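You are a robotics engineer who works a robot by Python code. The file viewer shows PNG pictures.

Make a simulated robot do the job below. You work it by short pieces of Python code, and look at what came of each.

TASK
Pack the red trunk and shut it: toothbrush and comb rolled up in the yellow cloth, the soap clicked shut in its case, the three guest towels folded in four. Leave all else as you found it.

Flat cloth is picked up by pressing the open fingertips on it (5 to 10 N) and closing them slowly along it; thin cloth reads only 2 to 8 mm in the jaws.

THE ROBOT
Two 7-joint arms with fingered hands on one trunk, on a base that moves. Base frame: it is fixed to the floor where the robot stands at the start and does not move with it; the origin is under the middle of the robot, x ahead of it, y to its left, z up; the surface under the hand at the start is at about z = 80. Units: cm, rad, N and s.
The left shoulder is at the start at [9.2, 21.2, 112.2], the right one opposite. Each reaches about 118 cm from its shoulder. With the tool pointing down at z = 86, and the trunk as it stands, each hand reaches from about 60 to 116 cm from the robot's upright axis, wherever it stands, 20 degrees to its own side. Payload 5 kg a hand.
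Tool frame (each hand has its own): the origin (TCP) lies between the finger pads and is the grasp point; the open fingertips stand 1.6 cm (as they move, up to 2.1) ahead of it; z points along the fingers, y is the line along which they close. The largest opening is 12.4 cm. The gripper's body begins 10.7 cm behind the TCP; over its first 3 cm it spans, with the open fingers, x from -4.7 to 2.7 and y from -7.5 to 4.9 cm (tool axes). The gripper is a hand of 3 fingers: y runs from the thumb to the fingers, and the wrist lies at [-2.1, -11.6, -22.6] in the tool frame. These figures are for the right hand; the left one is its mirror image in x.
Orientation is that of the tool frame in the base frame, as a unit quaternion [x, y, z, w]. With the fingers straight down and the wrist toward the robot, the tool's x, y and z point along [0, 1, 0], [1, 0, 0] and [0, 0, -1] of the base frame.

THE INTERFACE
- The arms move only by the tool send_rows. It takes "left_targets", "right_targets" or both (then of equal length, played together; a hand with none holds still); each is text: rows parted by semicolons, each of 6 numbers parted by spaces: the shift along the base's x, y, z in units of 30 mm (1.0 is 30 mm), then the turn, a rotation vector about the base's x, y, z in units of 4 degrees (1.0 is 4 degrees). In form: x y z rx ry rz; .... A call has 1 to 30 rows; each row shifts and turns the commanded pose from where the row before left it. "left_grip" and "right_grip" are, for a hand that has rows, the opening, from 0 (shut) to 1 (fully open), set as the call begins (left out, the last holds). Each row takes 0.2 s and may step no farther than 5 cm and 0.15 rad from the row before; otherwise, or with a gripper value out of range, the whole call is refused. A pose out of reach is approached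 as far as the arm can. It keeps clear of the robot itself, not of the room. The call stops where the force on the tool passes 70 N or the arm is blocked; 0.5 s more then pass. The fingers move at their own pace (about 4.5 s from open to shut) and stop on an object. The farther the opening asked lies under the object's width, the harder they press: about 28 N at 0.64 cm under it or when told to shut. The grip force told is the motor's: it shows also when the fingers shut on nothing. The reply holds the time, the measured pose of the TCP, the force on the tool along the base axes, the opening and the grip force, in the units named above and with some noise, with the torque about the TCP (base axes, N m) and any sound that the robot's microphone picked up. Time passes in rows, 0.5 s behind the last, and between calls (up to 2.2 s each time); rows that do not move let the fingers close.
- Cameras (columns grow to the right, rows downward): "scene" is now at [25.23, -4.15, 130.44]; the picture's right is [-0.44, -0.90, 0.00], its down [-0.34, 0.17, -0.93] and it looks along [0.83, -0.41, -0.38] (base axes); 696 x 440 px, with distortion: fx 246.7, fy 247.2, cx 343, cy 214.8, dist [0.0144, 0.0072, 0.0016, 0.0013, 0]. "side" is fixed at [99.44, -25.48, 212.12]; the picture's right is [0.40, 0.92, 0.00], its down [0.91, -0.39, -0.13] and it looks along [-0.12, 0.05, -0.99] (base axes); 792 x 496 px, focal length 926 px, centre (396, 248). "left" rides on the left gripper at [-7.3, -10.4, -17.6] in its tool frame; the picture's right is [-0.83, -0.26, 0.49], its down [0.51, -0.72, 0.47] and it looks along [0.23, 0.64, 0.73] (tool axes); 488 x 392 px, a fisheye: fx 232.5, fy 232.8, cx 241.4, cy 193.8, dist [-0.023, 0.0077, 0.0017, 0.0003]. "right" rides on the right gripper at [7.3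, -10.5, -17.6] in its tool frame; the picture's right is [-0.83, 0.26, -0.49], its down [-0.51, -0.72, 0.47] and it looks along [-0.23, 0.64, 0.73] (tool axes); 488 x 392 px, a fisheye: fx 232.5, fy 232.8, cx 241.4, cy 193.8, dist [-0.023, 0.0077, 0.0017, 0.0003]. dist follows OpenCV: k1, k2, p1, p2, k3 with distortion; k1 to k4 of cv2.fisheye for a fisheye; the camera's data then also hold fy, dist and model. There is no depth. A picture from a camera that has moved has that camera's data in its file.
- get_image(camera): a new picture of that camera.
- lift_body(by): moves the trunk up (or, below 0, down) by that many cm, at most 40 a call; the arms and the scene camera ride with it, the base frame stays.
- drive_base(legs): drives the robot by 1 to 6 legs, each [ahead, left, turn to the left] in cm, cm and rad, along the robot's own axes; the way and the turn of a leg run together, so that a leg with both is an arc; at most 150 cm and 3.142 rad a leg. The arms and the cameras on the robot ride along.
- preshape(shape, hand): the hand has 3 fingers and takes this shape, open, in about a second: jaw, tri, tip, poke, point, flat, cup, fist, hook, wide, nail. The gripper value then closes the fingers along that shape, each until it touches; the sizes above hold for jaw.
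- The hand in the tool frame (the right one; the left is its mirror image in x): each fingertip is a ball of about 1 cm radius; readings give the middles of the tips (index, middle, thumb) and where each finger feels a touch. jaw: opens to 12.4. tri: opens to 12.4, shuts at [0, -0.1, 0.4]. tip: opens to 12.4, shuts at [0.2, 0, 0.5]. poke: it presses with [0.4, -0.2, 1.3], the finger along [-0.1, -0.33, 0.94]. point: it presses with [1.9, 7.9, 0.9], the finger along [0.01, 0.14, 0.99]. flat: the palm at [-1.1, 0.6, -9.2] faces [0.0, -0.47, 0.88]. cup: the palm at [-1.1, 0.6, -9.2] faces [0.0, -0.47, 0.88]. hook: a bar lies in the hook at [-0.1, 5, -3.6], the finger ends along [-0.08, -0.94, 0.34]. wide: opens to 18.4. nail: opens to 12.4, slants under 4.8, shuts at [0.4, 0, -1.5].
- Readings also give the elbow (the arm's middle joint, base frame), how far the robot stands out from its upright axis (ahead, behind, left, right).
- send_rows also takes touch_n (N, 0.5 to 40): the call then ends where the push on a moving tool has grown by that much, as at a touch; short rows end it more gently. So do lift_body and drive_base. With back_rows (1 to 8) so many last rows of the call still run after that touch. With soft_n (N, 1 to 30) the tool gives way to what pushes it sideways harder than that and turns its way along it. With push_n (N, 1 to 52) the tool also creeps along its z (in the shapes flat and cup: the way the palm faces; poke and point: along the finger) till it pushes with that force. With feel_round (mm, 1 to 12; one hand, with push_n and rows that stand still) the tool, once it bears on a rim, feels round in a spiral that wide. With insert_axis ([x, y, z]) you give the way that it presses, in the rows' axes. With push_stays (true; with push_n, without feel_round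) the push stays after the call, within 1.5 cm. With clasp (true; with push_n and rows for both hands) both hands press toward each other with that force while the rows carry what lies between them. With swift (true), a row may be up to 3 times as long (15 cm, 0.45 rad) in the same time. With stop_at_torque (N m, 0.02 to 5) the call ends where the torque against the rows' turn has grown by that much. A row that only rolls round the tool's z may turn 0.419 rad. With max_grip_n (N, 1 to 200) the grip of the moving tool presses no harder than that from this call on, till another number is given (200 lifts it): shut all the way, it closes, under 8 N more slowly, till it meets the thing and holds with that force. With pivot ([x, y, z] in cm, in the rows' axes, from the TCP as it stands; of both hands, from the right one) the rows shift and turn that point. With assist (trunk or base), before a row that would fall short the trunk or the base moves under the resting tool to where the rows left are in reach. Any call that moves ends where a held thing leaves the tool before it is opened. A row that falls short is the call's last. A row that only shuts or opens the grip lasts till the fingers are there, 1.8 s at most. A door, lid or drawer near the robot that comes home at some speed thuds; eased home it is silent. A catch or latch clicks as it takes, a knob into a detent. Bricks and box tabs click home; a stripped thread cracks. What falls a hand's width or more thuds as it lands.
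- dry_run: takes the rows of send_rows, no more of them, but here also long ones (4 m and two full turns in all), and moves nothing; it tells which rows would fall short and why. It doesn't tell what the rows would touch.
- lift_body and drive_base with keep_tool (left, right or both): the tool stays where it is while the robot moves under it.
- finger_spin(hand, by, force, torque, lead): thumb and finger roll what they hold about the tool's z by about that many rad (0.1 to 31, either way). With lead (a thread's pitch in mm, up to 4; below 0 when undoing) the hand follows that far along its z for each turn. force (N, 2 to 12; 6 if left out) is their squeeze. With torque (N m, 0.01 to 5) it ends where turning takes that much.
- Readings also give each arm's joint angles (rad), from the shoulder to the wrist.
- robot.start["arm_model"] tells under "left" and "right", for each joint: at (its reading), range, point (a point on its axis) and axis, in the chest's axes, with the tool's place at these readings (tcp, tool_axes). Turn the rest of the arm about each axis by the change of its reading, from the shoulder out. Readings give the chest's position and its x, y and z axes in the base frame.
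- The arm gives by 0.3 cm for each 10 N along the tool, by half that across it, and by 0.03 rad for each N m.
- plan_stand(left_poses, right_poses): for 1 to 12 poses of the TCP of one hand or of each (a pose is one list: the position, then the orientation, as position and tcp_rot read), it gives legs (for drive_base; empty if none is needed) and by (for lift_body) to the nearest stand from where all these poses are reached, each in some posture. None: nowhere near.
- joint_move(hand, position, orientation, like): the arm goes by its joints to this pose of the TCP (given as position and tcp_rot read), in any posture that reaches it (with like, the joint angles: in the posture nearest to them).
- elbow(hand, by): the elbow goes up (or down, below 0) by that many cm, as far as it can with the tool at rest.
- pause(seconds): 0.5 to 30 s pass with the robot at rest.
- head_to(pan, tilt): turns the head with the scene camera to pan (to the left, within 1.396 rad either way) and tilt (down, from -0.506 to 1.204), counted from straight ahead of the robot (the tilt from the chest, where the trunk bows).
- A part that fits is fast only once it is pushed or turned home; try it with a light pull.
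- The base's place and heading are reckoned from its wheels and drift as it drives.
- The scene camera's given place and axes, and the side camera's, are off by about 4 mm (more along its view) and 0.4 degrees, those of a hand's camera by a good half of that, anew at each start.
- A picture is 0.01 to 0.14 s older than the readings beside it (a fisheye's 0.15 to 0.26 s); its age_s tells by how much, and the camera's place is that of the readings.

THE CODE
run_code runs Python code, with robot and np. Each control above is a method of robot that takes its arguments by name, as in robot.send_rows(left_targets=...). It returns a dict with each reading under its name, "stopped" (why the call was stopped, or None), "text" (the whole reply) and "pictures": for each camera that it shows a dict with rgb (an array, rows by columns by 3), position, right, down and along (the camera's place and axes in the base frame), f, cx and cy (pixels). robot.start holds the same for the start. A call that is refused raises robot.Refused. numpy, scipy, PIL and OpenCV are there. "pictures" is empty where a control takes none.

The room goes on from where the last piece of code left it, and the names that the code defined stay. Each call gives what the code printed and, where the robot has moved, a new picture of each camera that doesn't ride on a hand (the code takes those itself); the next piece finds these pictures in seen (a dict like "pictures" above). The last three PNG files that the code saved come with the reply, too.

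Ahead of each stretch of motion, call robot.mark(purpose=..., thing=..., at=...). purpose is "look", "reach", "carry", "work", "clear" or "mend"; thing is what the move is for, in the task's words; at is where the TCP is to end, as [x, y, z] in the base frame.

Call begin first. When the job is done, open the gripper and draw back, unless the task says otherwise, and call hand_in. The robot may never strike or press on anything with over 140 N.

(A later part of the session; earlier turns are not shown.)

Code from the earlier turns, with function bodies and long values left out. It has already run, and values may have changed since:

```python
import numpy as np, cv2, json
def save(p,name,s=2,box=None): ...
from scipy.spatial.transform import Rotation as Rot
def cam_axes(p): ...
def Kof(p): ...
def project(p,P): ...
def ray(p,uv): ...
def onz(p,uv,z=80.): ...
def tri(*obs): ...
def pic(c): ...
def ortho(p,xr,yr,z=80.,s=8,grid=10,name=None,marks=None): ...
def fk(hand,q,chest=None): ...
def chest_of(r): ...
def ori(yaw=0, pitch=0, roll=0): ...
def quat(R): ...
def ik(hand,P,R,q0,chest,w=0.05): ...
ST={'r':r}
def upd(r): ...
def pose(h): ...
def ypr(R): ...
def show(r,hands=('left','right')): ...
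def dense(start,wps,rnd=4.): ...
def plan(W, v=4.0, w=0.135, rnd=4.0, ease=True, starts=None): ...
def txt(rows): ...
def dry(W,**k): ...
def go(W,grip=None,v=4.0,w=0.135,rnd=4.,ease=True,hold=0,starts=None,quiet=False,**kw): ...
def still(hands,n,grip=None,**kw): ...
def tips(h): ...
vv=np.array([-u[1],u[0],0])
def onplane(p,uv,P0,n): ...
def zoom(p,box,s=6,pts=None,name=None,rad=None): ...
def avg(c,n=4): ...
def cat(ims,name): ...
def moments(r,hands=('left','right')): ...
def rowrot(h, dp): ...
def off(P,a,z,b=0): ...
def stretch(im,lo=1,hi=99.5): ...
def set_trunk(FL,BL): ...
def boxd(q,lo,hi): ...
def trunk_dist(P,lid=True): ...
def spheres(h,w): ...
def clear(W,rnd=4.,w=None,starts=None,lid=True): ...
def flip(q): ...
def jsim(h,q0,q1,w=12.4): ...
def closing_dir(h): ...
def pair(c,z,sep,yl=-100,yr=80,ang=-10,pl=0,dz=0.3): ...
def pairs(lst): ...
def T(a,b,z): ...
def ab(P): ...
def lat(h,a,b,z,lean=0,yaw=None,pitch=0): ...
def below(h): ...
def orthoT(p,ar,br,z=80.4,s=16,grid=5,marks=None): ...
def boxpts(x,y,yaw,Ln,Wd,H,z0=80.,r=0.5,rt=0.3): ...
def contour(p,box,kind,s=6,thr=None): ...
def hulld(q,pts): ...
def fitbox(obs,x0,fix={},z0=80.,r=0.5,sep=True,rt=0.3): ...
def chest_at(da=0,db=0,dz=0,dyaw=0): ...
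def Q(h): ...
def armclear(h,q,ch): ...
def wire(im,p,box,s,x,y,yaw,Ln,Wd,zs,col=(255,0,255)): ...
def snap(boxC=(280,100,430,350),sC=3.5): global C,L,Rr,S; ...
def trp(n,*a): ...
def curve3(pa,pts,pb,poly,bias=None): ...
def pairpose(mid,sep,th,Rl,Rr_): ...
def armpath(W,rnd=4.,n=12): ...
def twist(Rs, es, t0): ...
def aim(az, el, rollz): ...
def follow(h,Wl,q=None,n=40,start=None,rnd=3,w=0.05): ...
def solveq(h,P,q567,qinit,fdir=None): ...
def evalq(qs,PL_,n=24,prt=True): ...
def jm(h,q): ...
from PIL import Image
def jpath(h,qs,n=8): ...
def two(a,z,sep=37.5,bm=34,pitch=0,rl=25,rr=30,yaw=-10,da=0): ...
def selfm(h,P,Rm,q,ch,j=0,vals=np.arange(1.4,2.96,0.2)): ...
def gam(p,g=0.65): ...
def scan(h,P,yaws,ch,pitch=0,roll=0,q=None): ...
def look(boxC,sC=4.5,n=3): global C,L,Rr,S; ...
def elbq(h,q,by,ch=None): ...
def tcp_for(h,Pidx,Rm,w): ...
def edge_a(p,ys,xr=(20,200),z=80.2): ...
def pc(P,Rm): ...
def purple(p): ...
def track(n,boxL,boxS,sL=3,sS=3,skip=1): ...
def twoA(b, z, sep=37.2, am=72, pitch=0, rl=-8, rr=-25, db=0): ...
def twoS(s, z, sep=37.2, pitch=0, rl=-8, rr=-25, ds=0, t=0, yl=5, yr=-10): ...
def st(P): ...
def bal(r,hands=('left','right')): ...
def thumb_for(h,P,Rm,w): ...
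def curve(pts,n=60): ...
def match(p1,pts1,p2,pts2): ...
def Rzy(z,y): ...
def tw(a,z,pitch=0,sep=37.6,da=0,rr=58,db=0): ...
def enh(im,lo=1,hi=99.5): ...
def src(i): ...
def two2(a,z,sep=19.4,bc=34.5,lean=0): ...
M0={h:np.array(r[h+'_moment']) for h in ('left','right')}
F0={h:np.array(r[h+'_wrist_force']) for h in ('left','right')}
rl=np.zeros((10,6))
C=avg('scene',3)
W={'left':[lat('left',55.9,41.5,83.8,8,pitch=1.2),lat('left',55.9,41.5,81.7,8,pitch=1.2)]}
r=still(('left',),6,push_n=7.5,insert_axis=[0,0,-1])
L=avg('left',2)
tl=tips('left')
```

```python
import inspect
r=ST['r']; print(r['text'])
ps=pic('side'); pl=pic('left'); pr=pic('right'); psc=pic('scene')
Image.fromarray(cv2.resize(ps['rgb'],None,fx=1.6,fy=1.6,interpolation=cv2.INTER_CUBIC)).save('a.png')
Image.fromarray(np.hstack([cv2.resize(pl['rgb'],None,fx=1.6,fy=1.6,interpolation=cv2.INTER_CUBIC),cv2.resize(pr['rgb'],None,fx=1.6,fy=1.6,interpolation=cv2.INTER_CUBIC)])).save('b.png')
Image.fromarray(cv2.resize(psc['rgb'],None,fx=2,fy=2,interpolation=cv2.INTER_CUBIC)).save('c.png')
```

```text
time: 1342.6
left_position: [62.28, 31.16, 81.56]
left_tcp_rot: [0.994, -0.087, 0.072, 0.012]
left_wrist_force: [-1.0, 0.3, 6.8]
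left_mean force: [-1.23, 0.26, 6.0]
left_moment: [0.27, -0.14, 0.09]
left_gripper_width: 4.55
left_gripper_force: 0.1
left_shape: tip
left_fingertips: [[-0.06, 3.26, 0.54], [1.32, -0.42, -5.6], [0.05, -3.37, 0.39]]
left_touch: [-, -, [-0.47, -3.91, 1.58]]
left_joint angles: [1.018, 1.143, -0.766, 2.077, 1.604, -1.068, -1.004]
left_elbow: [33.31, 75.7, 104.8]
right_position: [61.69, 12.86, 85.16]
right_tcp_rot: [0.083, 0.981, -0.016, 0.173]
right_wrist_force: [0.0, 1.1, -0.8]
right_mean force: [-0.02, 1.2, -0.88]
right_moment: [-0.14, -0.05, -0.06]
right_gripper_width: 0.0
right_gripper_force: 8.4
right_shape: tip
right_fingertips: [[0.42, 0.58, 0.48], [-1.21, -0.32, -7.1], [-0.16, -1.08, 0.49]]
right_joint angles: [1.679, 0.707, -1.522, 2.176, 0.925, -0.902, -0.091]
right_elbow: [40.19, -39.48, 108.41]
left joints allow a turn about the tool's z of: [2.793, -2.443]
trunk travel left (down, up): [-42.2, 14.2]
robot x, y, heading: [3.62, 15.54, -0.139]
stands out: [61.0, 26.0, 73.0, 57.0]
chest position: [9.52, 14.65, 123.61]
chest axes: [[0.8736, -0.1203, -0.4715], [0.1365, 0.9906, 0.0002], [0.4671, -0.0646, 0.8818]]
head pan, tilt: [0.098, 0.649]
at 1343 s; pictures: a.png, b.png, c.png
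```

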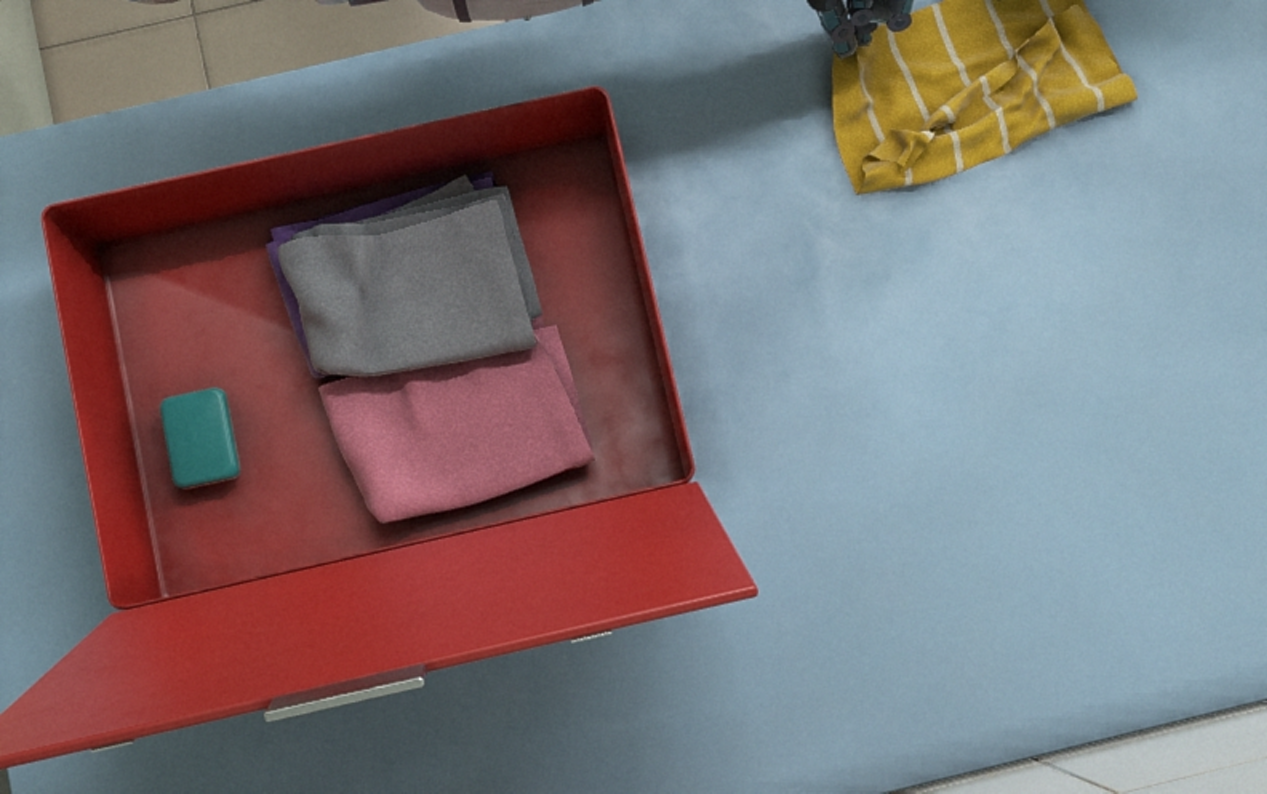

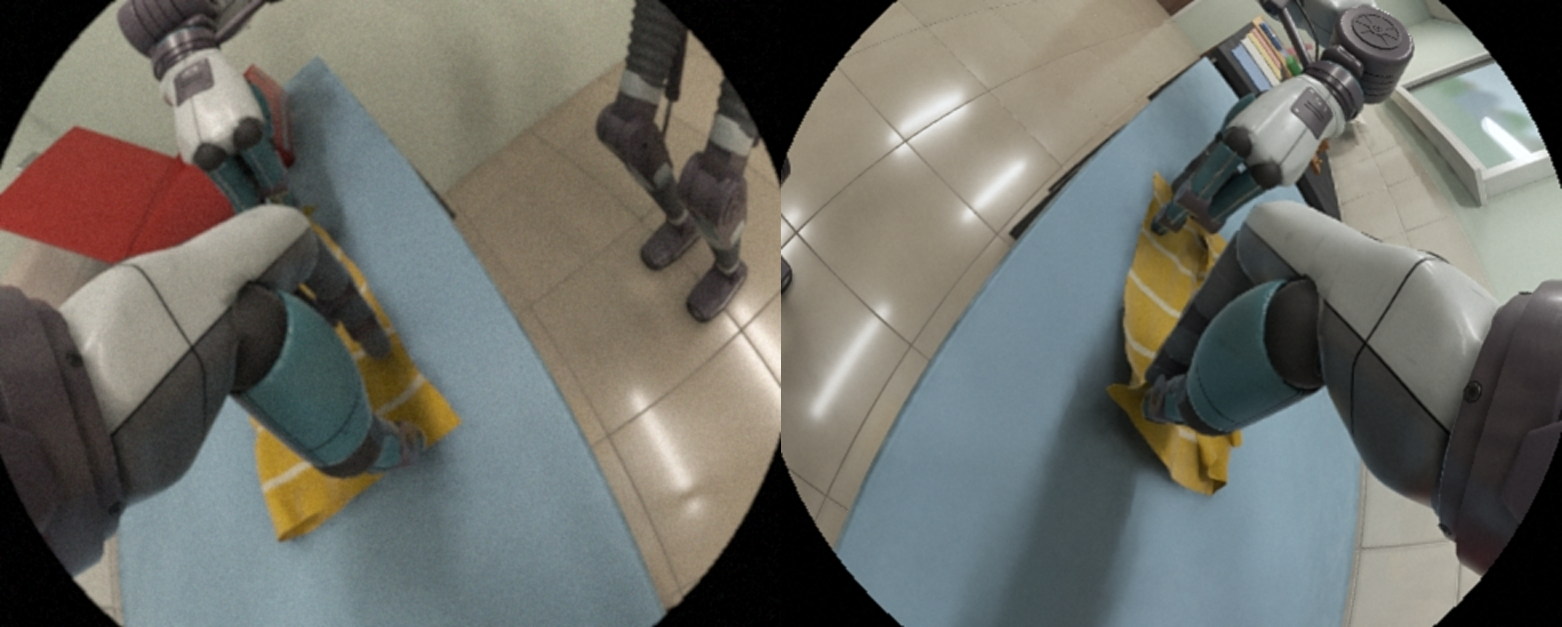

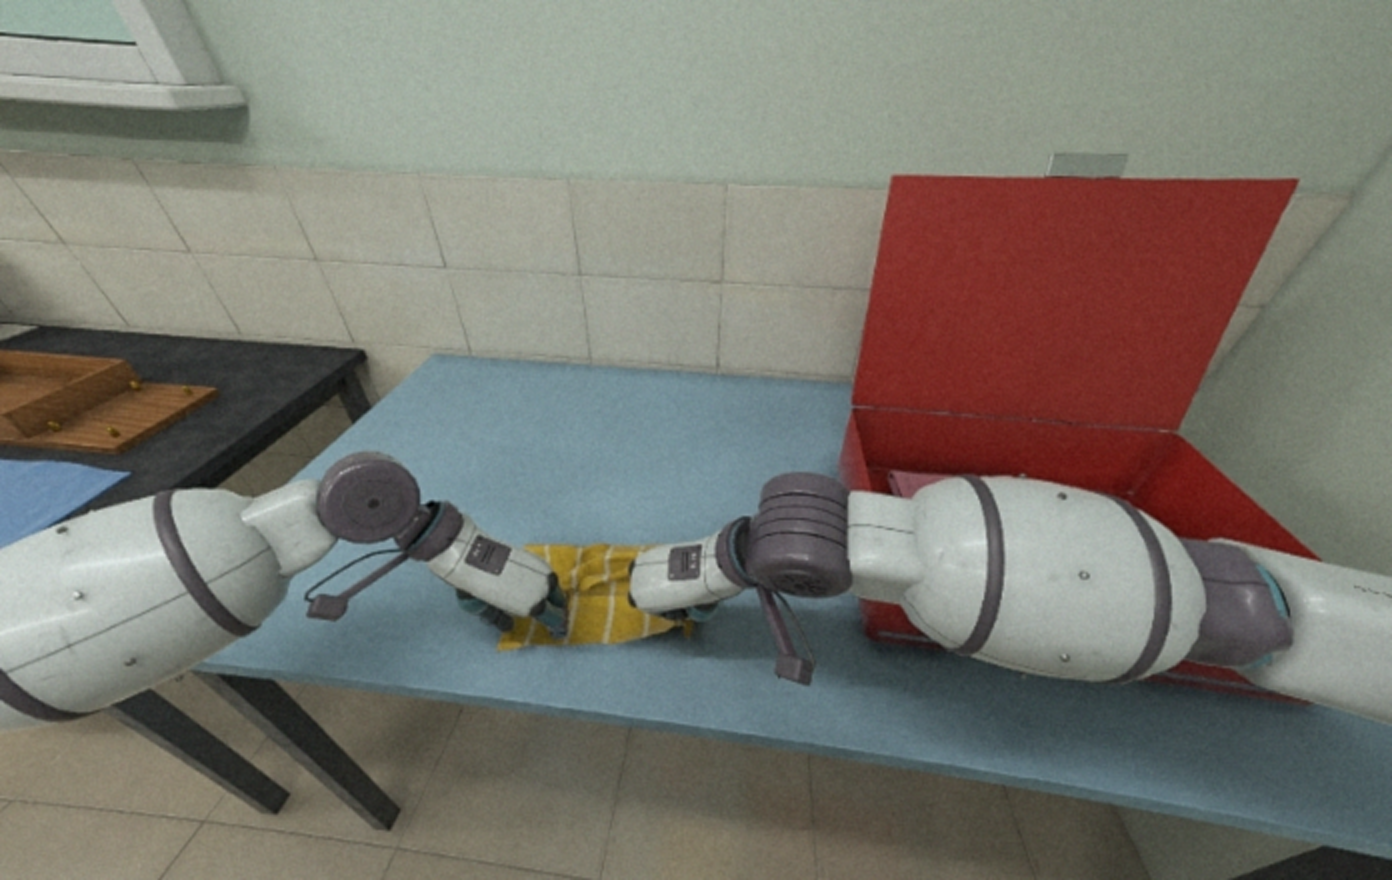

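```python
import linecache
ks=sorted([int(k[4:]) for k in linecache.cache if k.startswith('code') and k[4:].isdigit()])
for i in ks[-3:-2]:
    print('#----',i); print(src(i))
print(ks[-6:]); 
print(tips('left').round(2), ypr(pose('left')[1]))
print(M0,F0)
L=avg('left',3); tl=tips('left'); Rr=avg('right',3)
cat([orthoT(L,(50,76),(30,52),z=80.3,s=36,marks=[ab(tl[0]),ab(tl[2])]),zoom(gam(Rr),(190,90,330,320),4)],'b.png')
```

```text
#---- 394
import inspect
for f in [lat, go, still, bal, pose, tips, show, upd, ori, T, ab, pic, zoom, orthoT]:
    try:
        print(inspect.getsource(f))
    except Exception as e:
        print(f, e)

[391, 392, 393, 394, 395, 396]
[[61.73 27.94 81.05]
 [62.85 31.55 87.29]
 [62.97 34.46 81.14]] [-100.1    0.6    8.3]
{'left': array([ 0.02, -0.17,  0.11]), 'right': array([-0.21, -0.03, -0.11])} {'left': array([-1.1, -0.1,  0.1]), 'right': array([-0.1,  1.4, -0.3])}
at 1343 s; pictures: b.png
```

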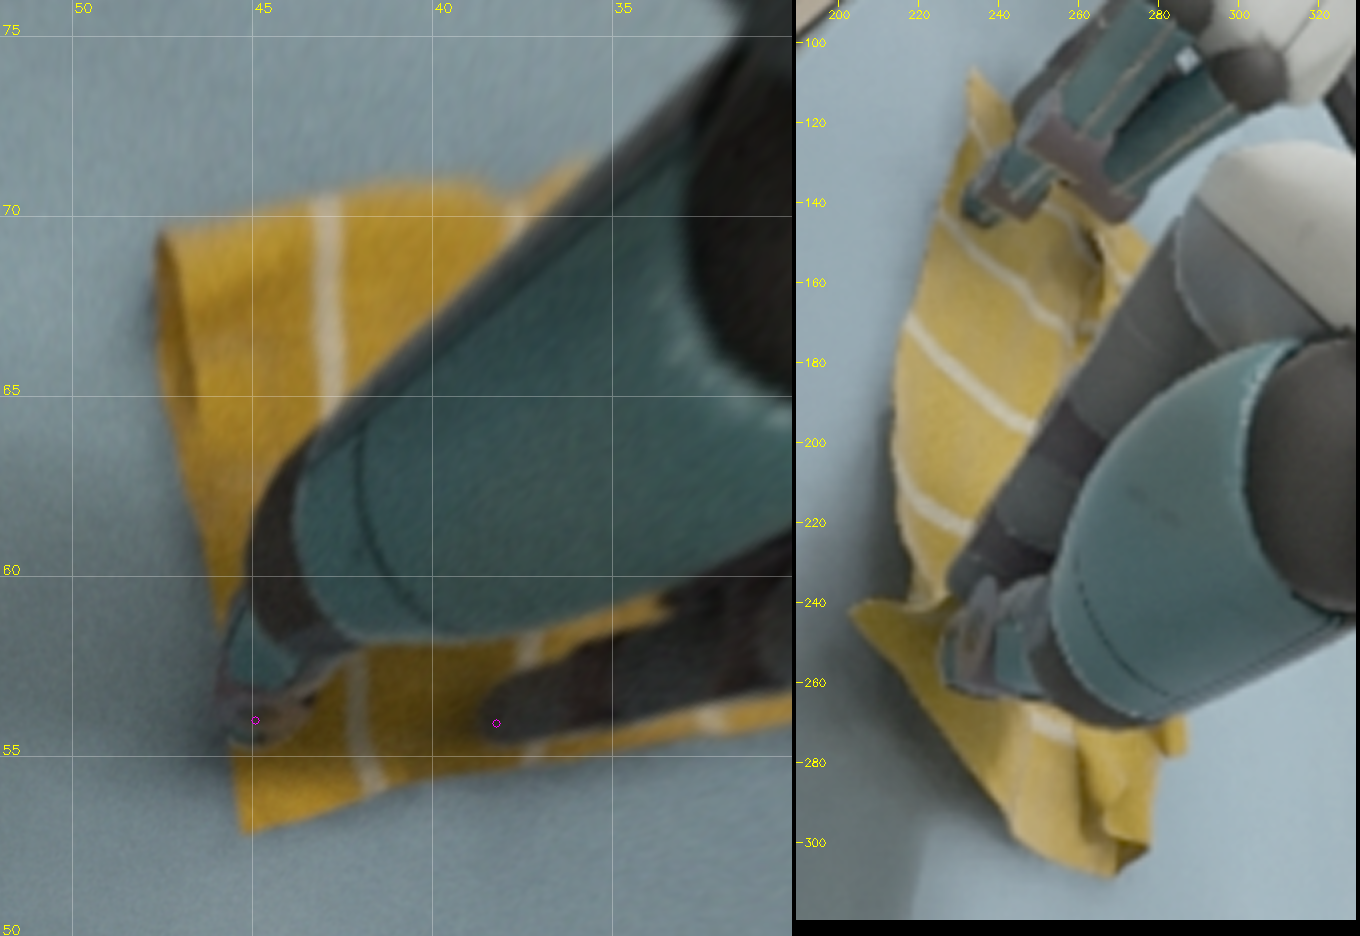

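```python
robot.mark(purpose='mend',thing='near hem of the yellow cloth',at=T(55.9,41.2,81.5).tolist())
R0=pose('left')[1]; R1=lat('left',0,0,0,8,pitch=-0.7)[1]
rv=np.degrees(Rot.from_matrix(R1@R0.T).as_rotvec())/4
rl=np.zeros((6,6)); rl[:2,3:]=rv/2
r=show(robot.send_rows(left_targets=txt(rl),push_n=7.5,insert_axis=[0,0,-1]),('left',)); bal(r,('left',)); print(r['left_touch'], r['left_fingertips'])
```

```text
t 1344.0 stopped: None
  left [62.25, 31.06, 81.51] ypr [-99.8   0.2   7.8] F [-0.4, 0.5, 10.1] w 4.55 gf 0.0 elb [33.52, 75.51, 104.7]
  > left_mean force: [-0.6, 0.21, 7.26]
  > left_touch: [[-0.41, 3.5, 1.65], -, [-0.47, -3.84, 1.63]]
  > right_mean force: [-0.07, 1.18, -0.88]
  > left joints allow a turn about the tool's z of: [2.793, -2.443]
  load at tool y: {'left': 0.4}
[[-0.41, 3.5, 1.65], None, [-0.47, -3.84, 1.63]] [[-0.14, 3.19, 0.5], [1.32, -0.42, -5.6], [0.05, -3.37, 0.39]]
at 1344 s; pictures: scene, side
```

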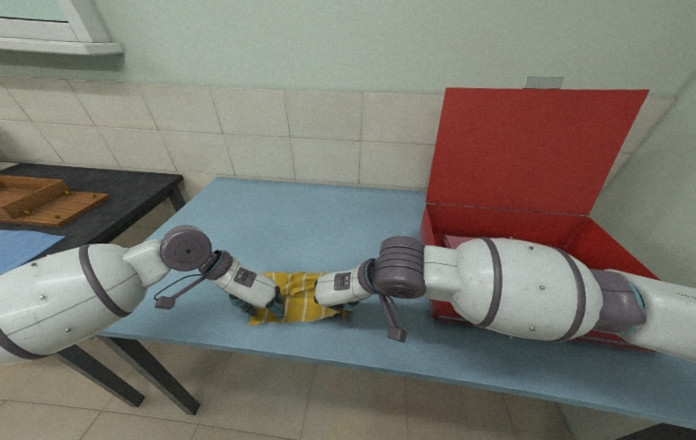

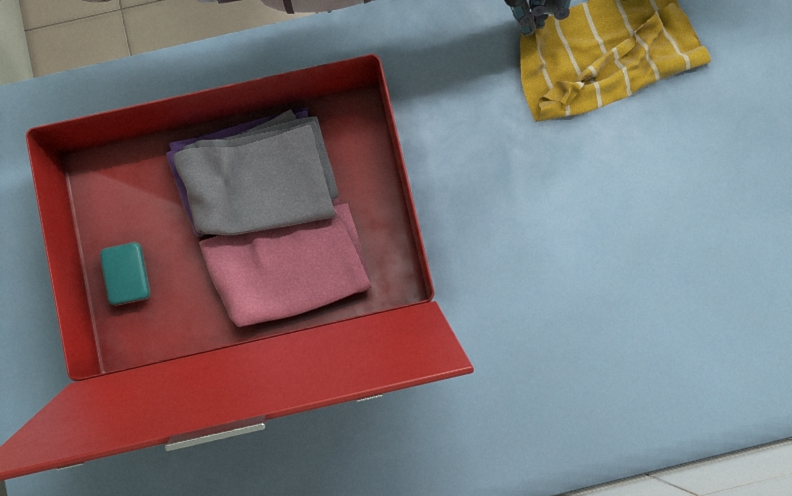

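```python
rl=np.zeros((14,6)); rl[:6,:3]=-vv*1.5/6/3
r=show(robot.send_rows(left_targets=txt(rl),left_grip=0,push_n=7.5,insert_axis=[0,0,-1],max_grip_n=7.5),('left',)); print(r['left_fingertips'])
L=avg('left',2); Rr=avg('right',2)
cat([zoom(gam(L),(140,130,380,350),3.2),zoom(gam(Rr),(190,90,330,320),3.2)],'b.png')
```

```text
t 1347.5 stopped: None
  left [62.05, 29.53, 81.59] ypr [-99.9   0.    7.9] F [-1.3, -2.0, 6.2] w 0.0 gf 7.7 elb [34.21, 74.69, 103.81]
  > left_mean force: [-0.83, -2.09, 7.03]
  > left_touch: [-, -, [-0.43, -1.6, 1.72]]
  > right_mean force: [-0.08, 1.17, -0.85]
  > left joints allow a turn about the tool's z of: [2.793, -2.443]
[[-0.42, 0.66, 0.58], [1.32, -0.48, -6.89], [0.04, -1.11, 0.38]]
at 1348 s; pictures: scene, side, b.png
```

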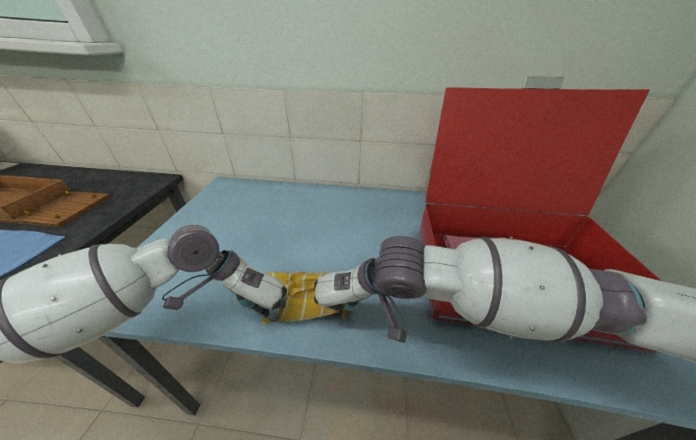

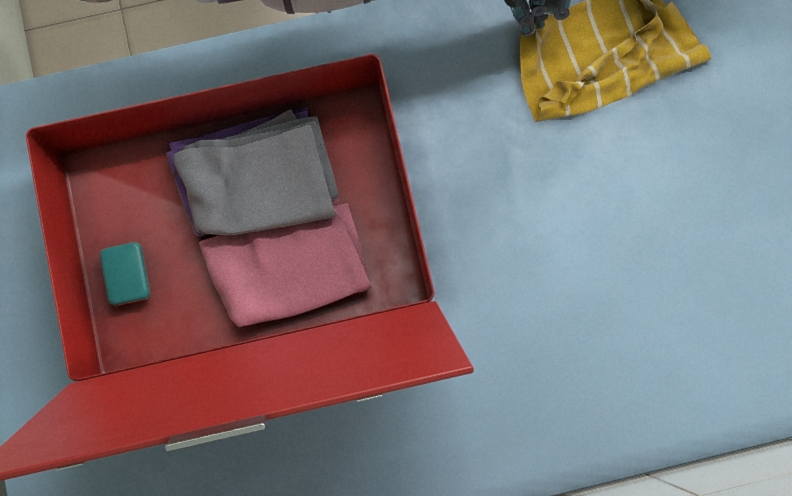

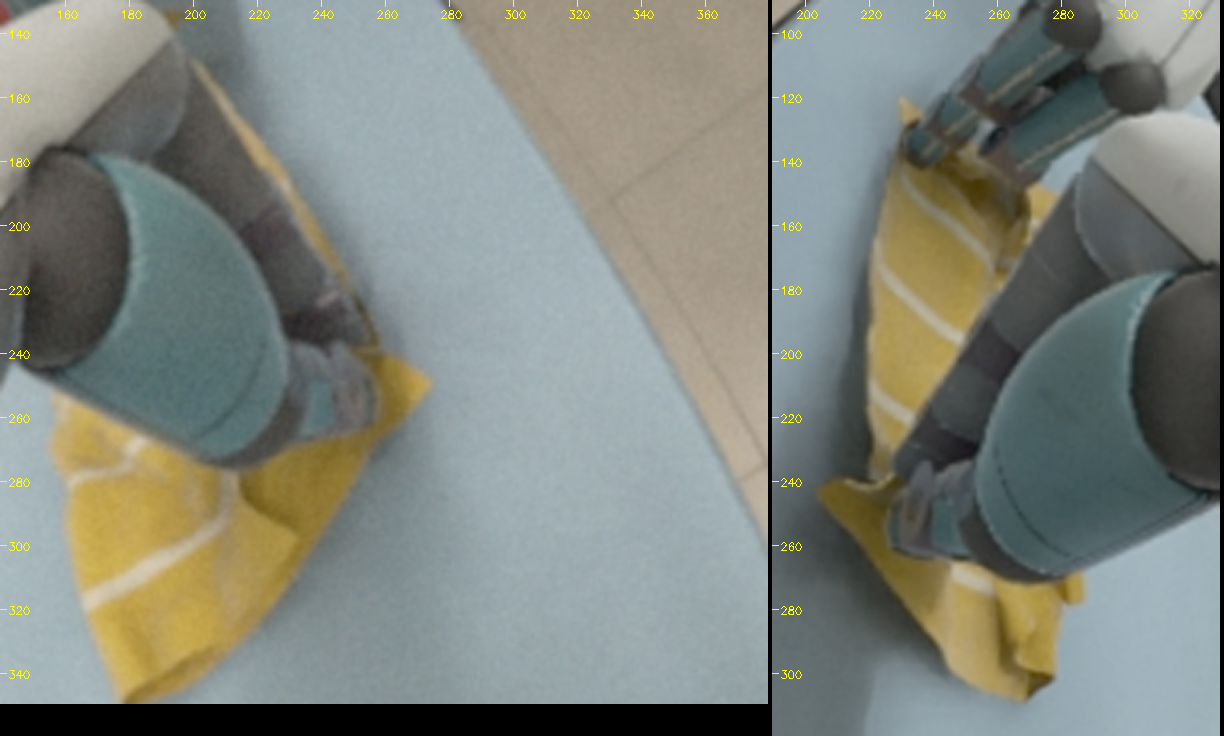

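```python
print(ab(pose('left')[0]))
robot.mark(purpose='work',thing='yellow cloth, outer turn',at=T(71.4,41.0,82.3).tolist())
r=go({'left':[lat('left',56.8,40.6,85.0,12)]},grip={'left':0},v=0.8,hold=1,max_grip_n=12); print(r['left_fingertips'])
L=avg('left',2); Rr=avg('right',2); C=avg('scene',3); S=avg('side',3)
cat([zoom(gam(L),(140,130,380,350),3.2),zoom(gam(Rr),(190,90,330,320),3.2)],'b.png')
cat([zoom(gam(C),(245,255,365,340),7),enh(orthoT(S,(54,78),(16,52),z=81.5,s=24))],'a.png')
```

```text
[56.  39.9]
t 1349.7 stopped: None
  left [62.94, 30.2, 84.7] ypr [-99.9  -0.1  11.9] F [-1.0, 0.3, -0.1] w 0.0 gf 5.4 elb [33.69, 75.69, 105.4]
  > left joints allow a turn about the tool's z of: [3.142, -2.443]
[[-0.39, 0.8, 0.55], [1.26, -0.19, -6.99], [0.07, -0.99, 0.53]]
at 1350 s; pictures: scene, side, b.png, a.png
```

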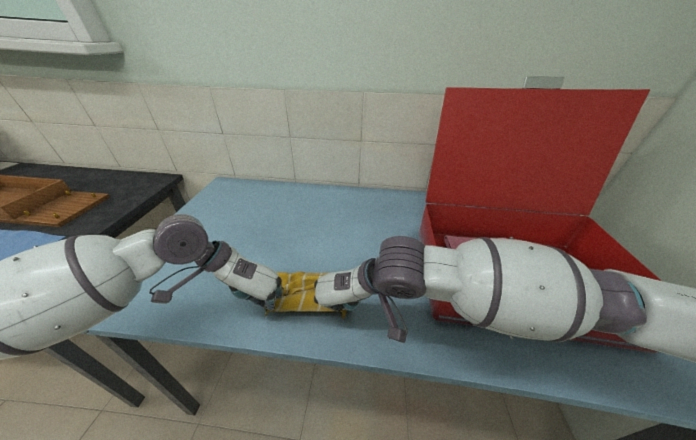

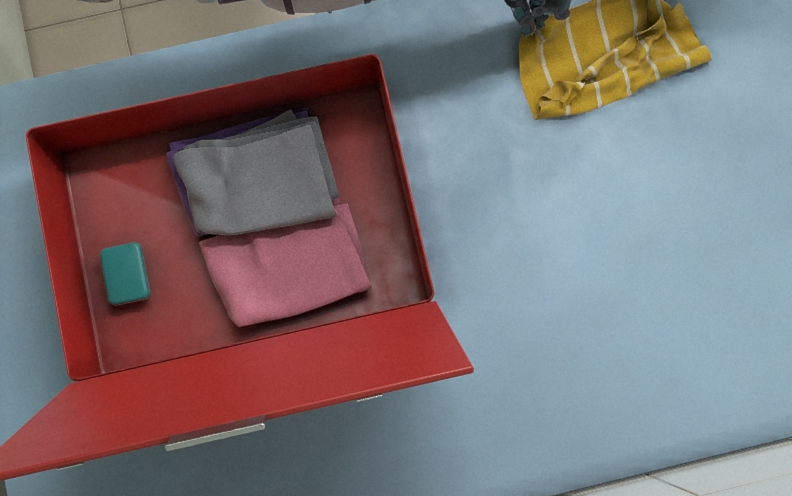

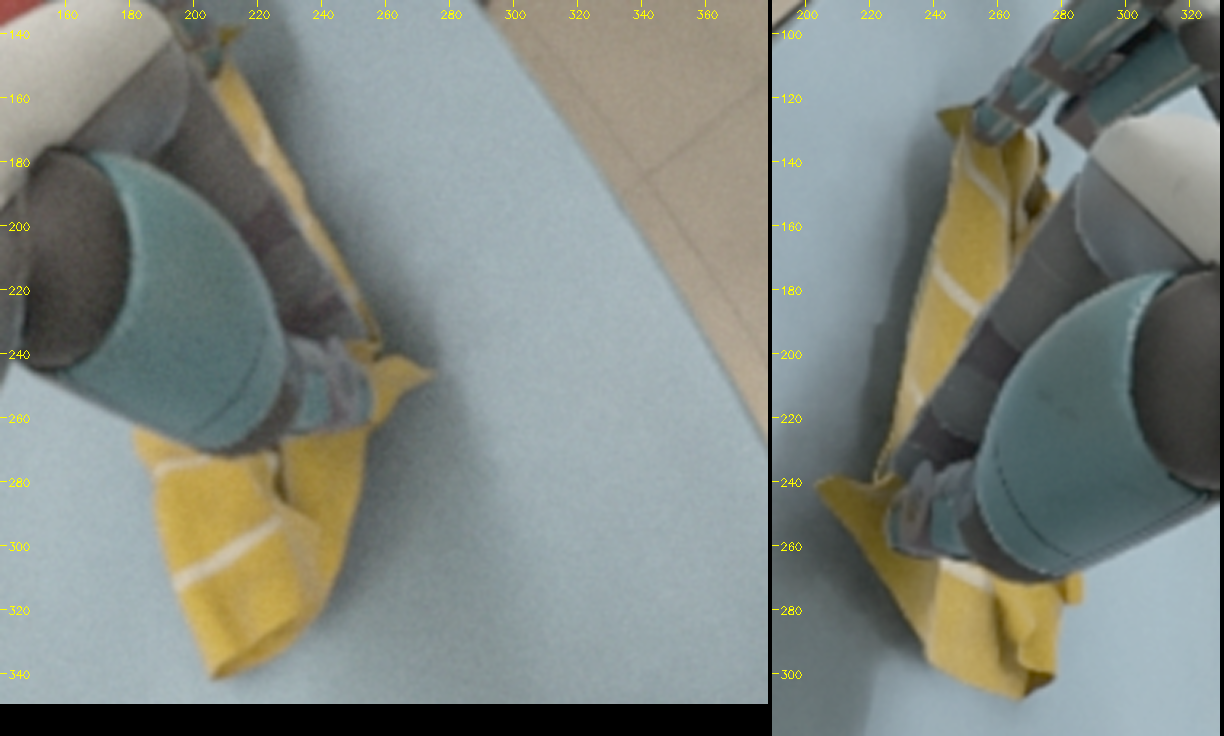

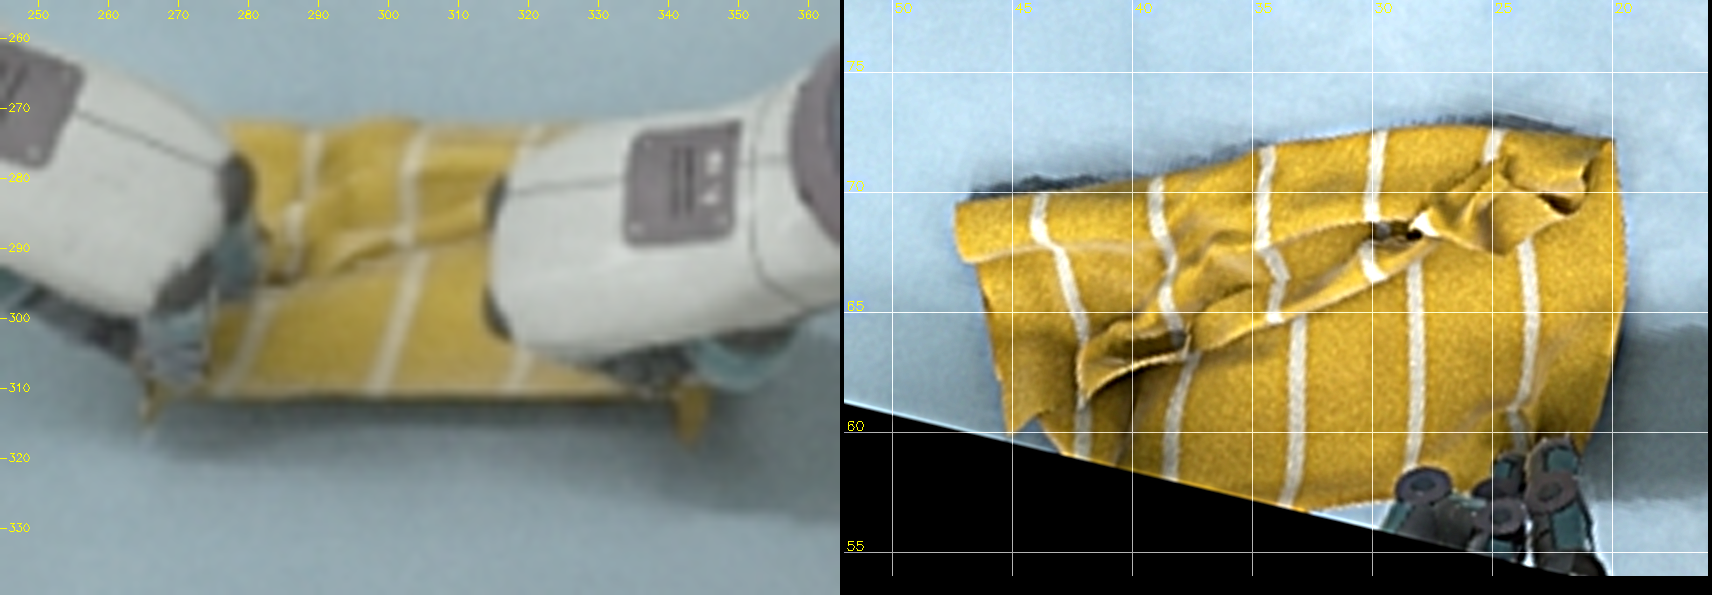

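```python
arcL=[(59.8,40.5,87.6,5),(64.3,40.5,88.9,-7),(68.3,40.5,87.6,-18),(70.8,40.5,84.8,-28),(71.5,40.5,82.2,-33)]
arcR=[(61.8,23.7,88.7,9),(66.8,23.7,90.3,-5),(71.4,23.8,89.0,-18),(74.6,23.9,85.6,-28),(75.4,24.0,82.1,-33)]
Wa={'left':[lat('left',*p) for p in arcL],'right':[lat('right',*p) for p in arcR]}
print([np.linalg.norm(a[0]-b[0]).round(1) for a,b in zip(Wa['left'],Wa['right'])], np.linalg.norm(pose('left')[0]-pose('right')[0]))
print(clear(Wa,w=0,rnd=1.5),armpath(Wa)); d=dry(Wa,v=1.5,rnd=1.5); print(follow('left',Wa['left'],n=5).round(2)); print(follow('right',Wa['right'],n=5).round(2))
```

```text
[np.float64(17.0), np.float64(17.1), np.float64(17.1), np.float64(17.1), np.float64(17.0)] 17.378716868629855
{'left': (2.8, 9, 5.0), 'right': (3.0, 9, 5.0)} {'left': (12.9, np.float64(5.0), 0.0, [53.0, 54.0, 102.0], [1.5, 0.6, -0.9, 1.1, 1.8, -1.8, -1.0]), 'right': (3.3, np.float64(5.0), 0.0, [51.0, -22.0, 106.0], [1.7, 0.3, -1.4, 1.0, 2.1, -1.4, -0.8])}
17 rows: every row is in reach
left fingertips at the last pose, as now bent (base frame): [[76.7, 26.8, 81.9], [82.3, 26.9, 87.3], [77.4, 28.5, 81.7]]
right fingertips at the last pose, as now bent (base frame): [[77.9, 11.2, 82.2], [83.2, 9.4, 87.7], [78.1, 9.5, 81.9]]
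[[  0.     1.05   1.15  -0.74   2.13   1.56  -1.07  -0.96   0.    33.7   75.7  105.42]
 [  1.25   1.22   1.01  -0.77   1.95   1.68  -1.31  -0.91   0.    39.53  71.54 103.86]
 [  2.5    1.37   0.84  -0.84   1.63   1.78  -1.56  -0.89   0.    46.32  64.99 102.8 ]
 [  3.75   1.45   0.68  -0.9    1.31   1.83  -1.73  -0.91   0.    50.87  58.53 102.12]
 [  5.     1.48   0.59  -0.94   1.09   1.83  -1.81  -0.96   0.    52.84  54.39 101.5 ]]
[[  0.     1.68   0.71  -1.52   2.18   0.93  -0.9   -0.09   0.    40.16 -39.57 108.37]
 [  1.25   1.73   0.65  -1.41   1.96   1.41  -0.99  -0.31   0.    42.71 -37.72 110.21]
 [  2.5    1.71   0.53  -1.31   1.6    1.76  -1.18  -0.52   0.    45.99 -33.02 108.88]
 [  3.75   1.69   0.38  -1.28   1.22   1.93  -1.37  -0.67   0.    48.98 -26.75 106.88]
 [  5.     1.66   0.27  -1.28   0.96   1.99  -1.47  -0.77   0.    50.37 -21.92 105.16]]
at 1353 s; pictures: scene, side
```

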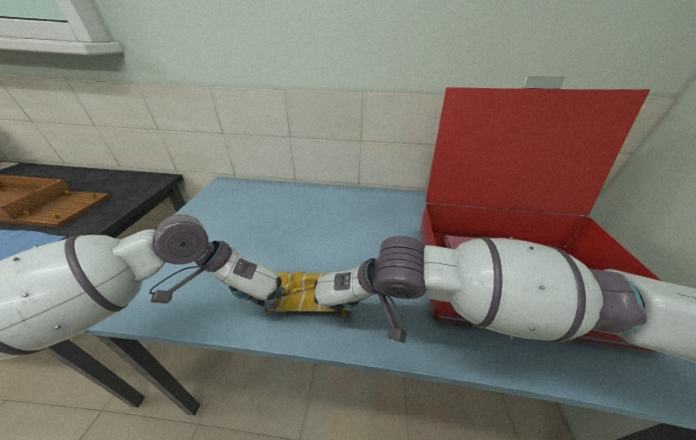

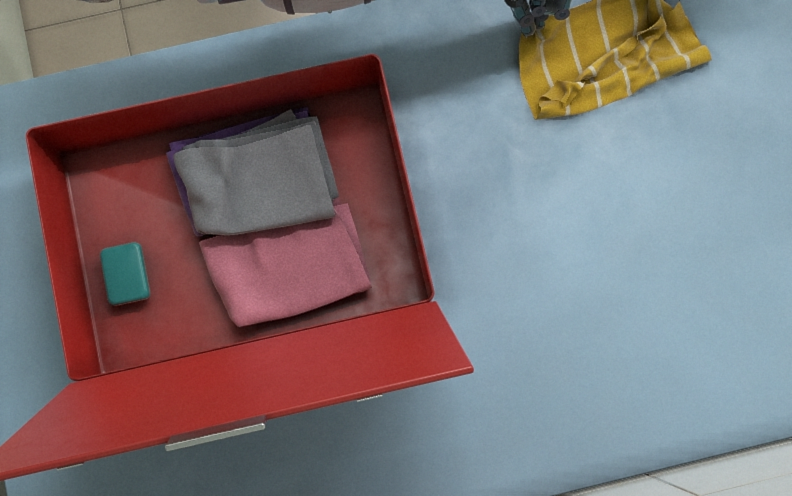

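```python
arcL=[(59.8,40.5,87.6,5,-99,2),(64.3,40.5,88.9,-4,-97,5),(68.3,40.5,87.6,-12,-95,8),(70.8,40.5,84.8,-19,-93,10),(71.5,40.5,82.2,-22,-92,11)]
arcR=[(61.8,23.7,88.7,9),(66.8,23.7,90.3,-3),(71.4,23.8,89.0,-14),(74.6,23.9,85.6,-22),(75.4,24.0,82.1,-25)]
Wa={'left':[lat('left',*p) for p in arcL],'right':[lat('right',*p) for p in arcR]}
print(clear(Wa,w=0,rnd=1.5),armpath(Wa)); print(follow('left',Wa['left'],n=5).round(2)); print(follow('right',Wa['right'],n=5).round(2))
```

```text
{'left': (2.3, 9, 5.0), 'right': (3.1, 9, 5.0)} {'left': (12.5, np.float64(5.0), 0.0, [48.0, 60.0, 99.0], [1.3, 0.7, -0.8, 1.3, 1.9, -1.6, -1.0]), 'right': (4.2, np.float64(5.0), 0.0, [50.0, -25.0, 107.0], [1.7, 0.3, -1.4, 1.1, 2.0, -1.3, -0.8])}
[[  0.     1.05   1.15  -0.74   2.13   1.56  -1.07  -0.96   0.    33.7   75.7  105.42]
 [  1.25   1.18   1.03  -0.74   1.95   1.71  -1.26  -0.93   0.    38.49  72.23 103.83]
 [  2.5    1.29   0.89  -0.77   1.69   1.82  -1.42  -0.93   0.    43.49  67.38 102.14]
 [  3.75   1.33   0.77  -0.79   1.43   1.89  -1.51  -0.96   0.    46.76  62.84 100.57]
 [  5.     1.34   0.71  -0.81   1.29   1.91  -1.55  -1.01   0.    47.92  60.32  99.34]]
[[  0.     1.68   0.71  -1.52   2.18   0.93  -0.9   -0.09   0.    40.16 -39.57 108.37]
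 [  1.25   1.73   0.65  -1.41   1.97   1.4   -0.98  -0.31   0.    42.68 -37.78 110.28]
 [  2.5    1.72   0.54  -1.32   1.64   1.72  -1.15  -0.51   0.    45.7  -33.61 109.24]
 [  3.75   1.69   0.41  -1.29   1.3    1.88  -1.3   -0.66   0.    48.35 -28.27 107.3 ]
 [  5.     1.66   0.33  -1.29   1.11   1.92  -1.36  -0.76   0.    49.35 -24.76 105.48]]
at 1353 s; pictures: none, as the robot has not moved
```

```python
robot.mark(purpose='work',thing='yellow cloth, outer turn',at=T(75.4,24,82.4).tolist())
r=go({h:Wa[h][:3] for h in Wa},v=1.3,w=0.08,rnd=1.5,hold=1)
L=avg('left',2); Rr=avg('right',2); C=avg('scene',3); S=avg('side',3)
cat([zoom(gam(L),(140,130,400,370),3.2),zoom(gam(Rr),(90,130,350,370),3.2)],'b.png')
cat([zoom(gam(C),(245,225,365,320),7),enh(orthoT(S,(56,82),(16,52),z=82,s=24))],'a.png')
```

```text
t 1356.3 stopped: None
  left [74.27, 28.01, 87.54] ypr [-95.3   7.9 -11.8] F [-1.2, 0.4, 0.1] w 0.0 gf 5.5 elb [45.2, 65.3, 101.51]
  right [74.48, 11.1, 89.3] ypr [80.3  0.1 13.7] F [0.1, -0.8, -1.2] w 0.0 gf 3.5 elb [47.51, -31.91, 111.1]
  > left joints allow a turn about the tool's z of: [2.094, -3.665]
  > right joints allow a turn about the tool's z of: [3.84, -2.269]
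at 1357 s; pictures: scene, side, b.png, a.png
```

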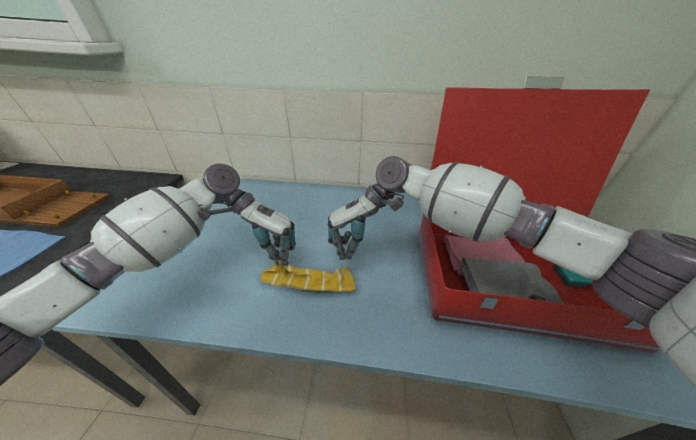

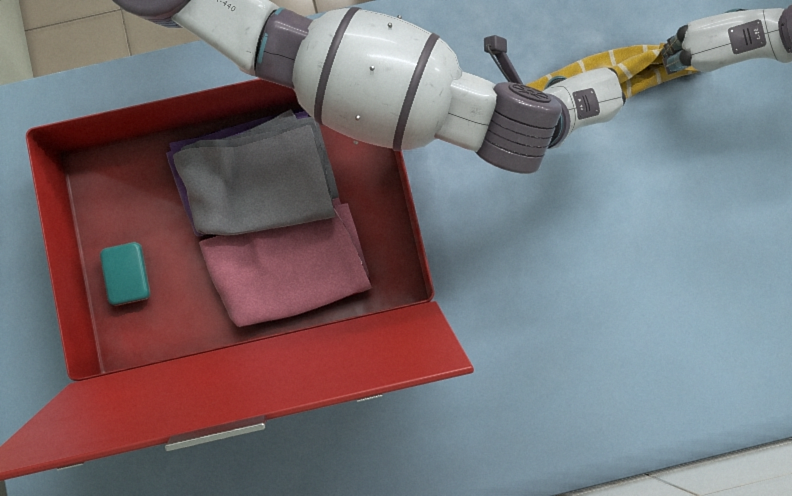

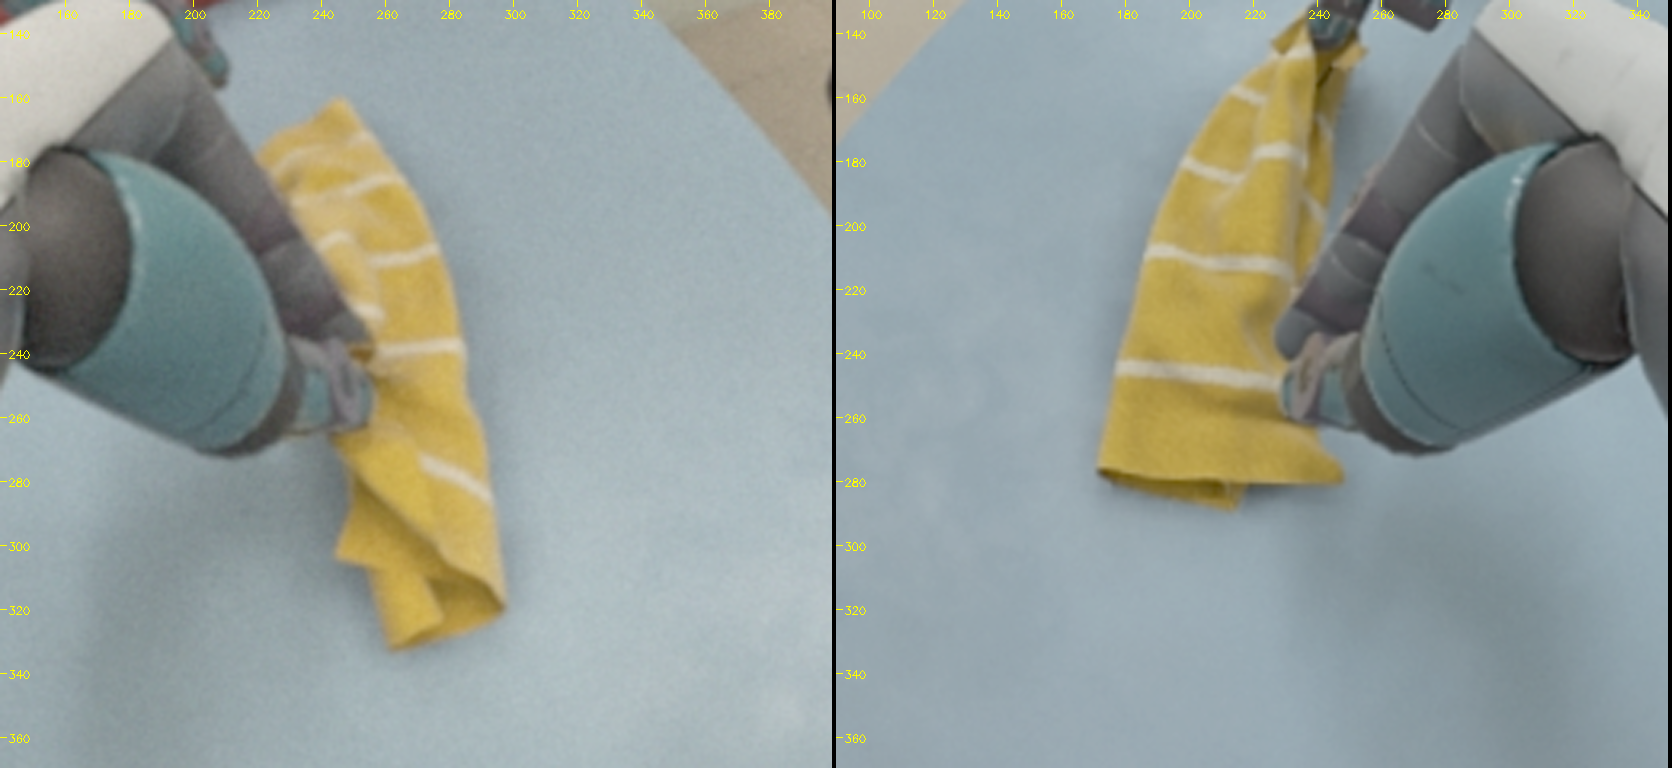

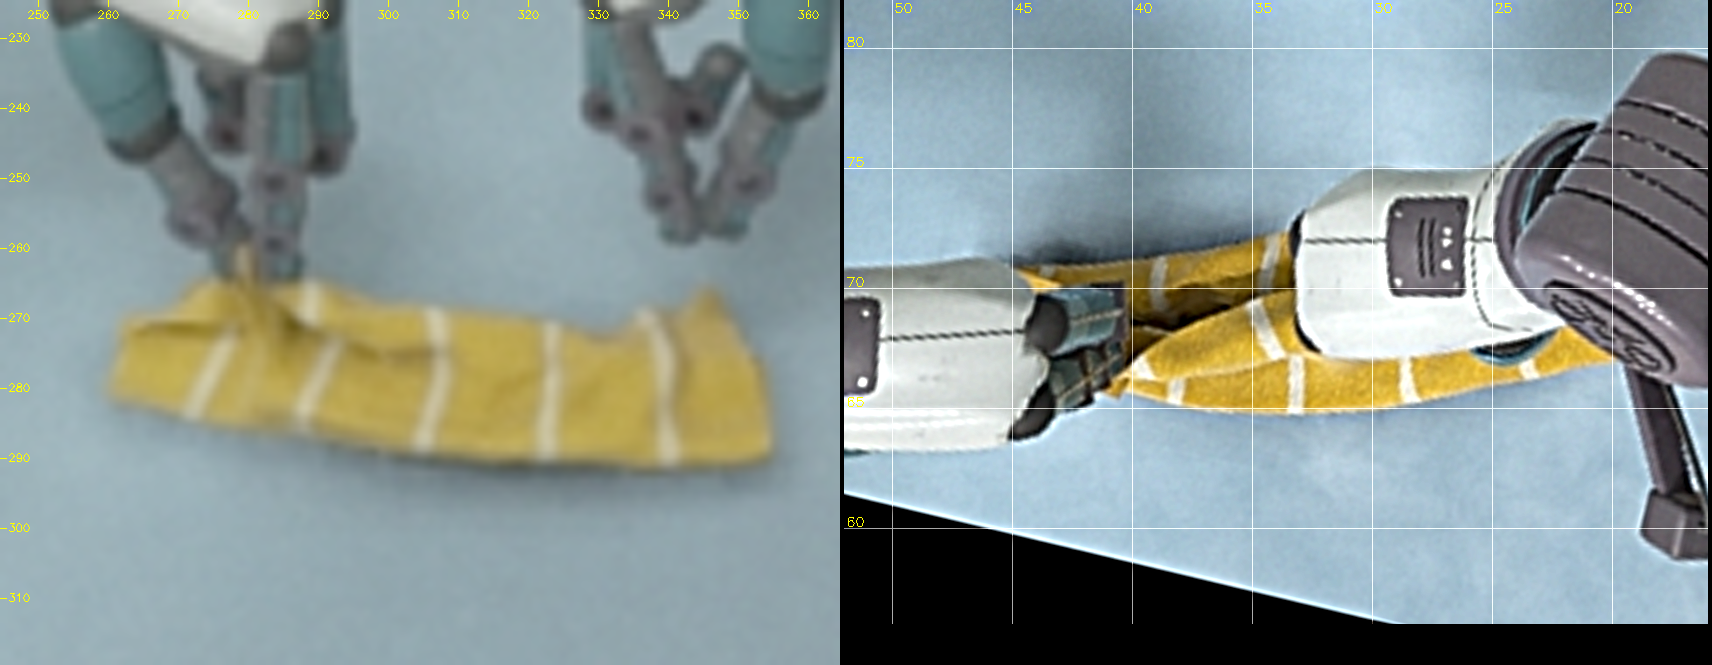

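```python
L=avg('left',3); Rr=avg('right',3); C=avg('scene',5)
cat([enh(orthoT(L,(58,82),(30,52),z=80.6,s=30)),enh(orthoT(Rr,(58,82),(14,40),z=81,s=30))],'b.png')
cat([enh(orthoT(C,(58,82),(16,52),z=80.6,s=30))],'a.png')
```

```text
at 1360 s; pictures: b.png, a.png
```

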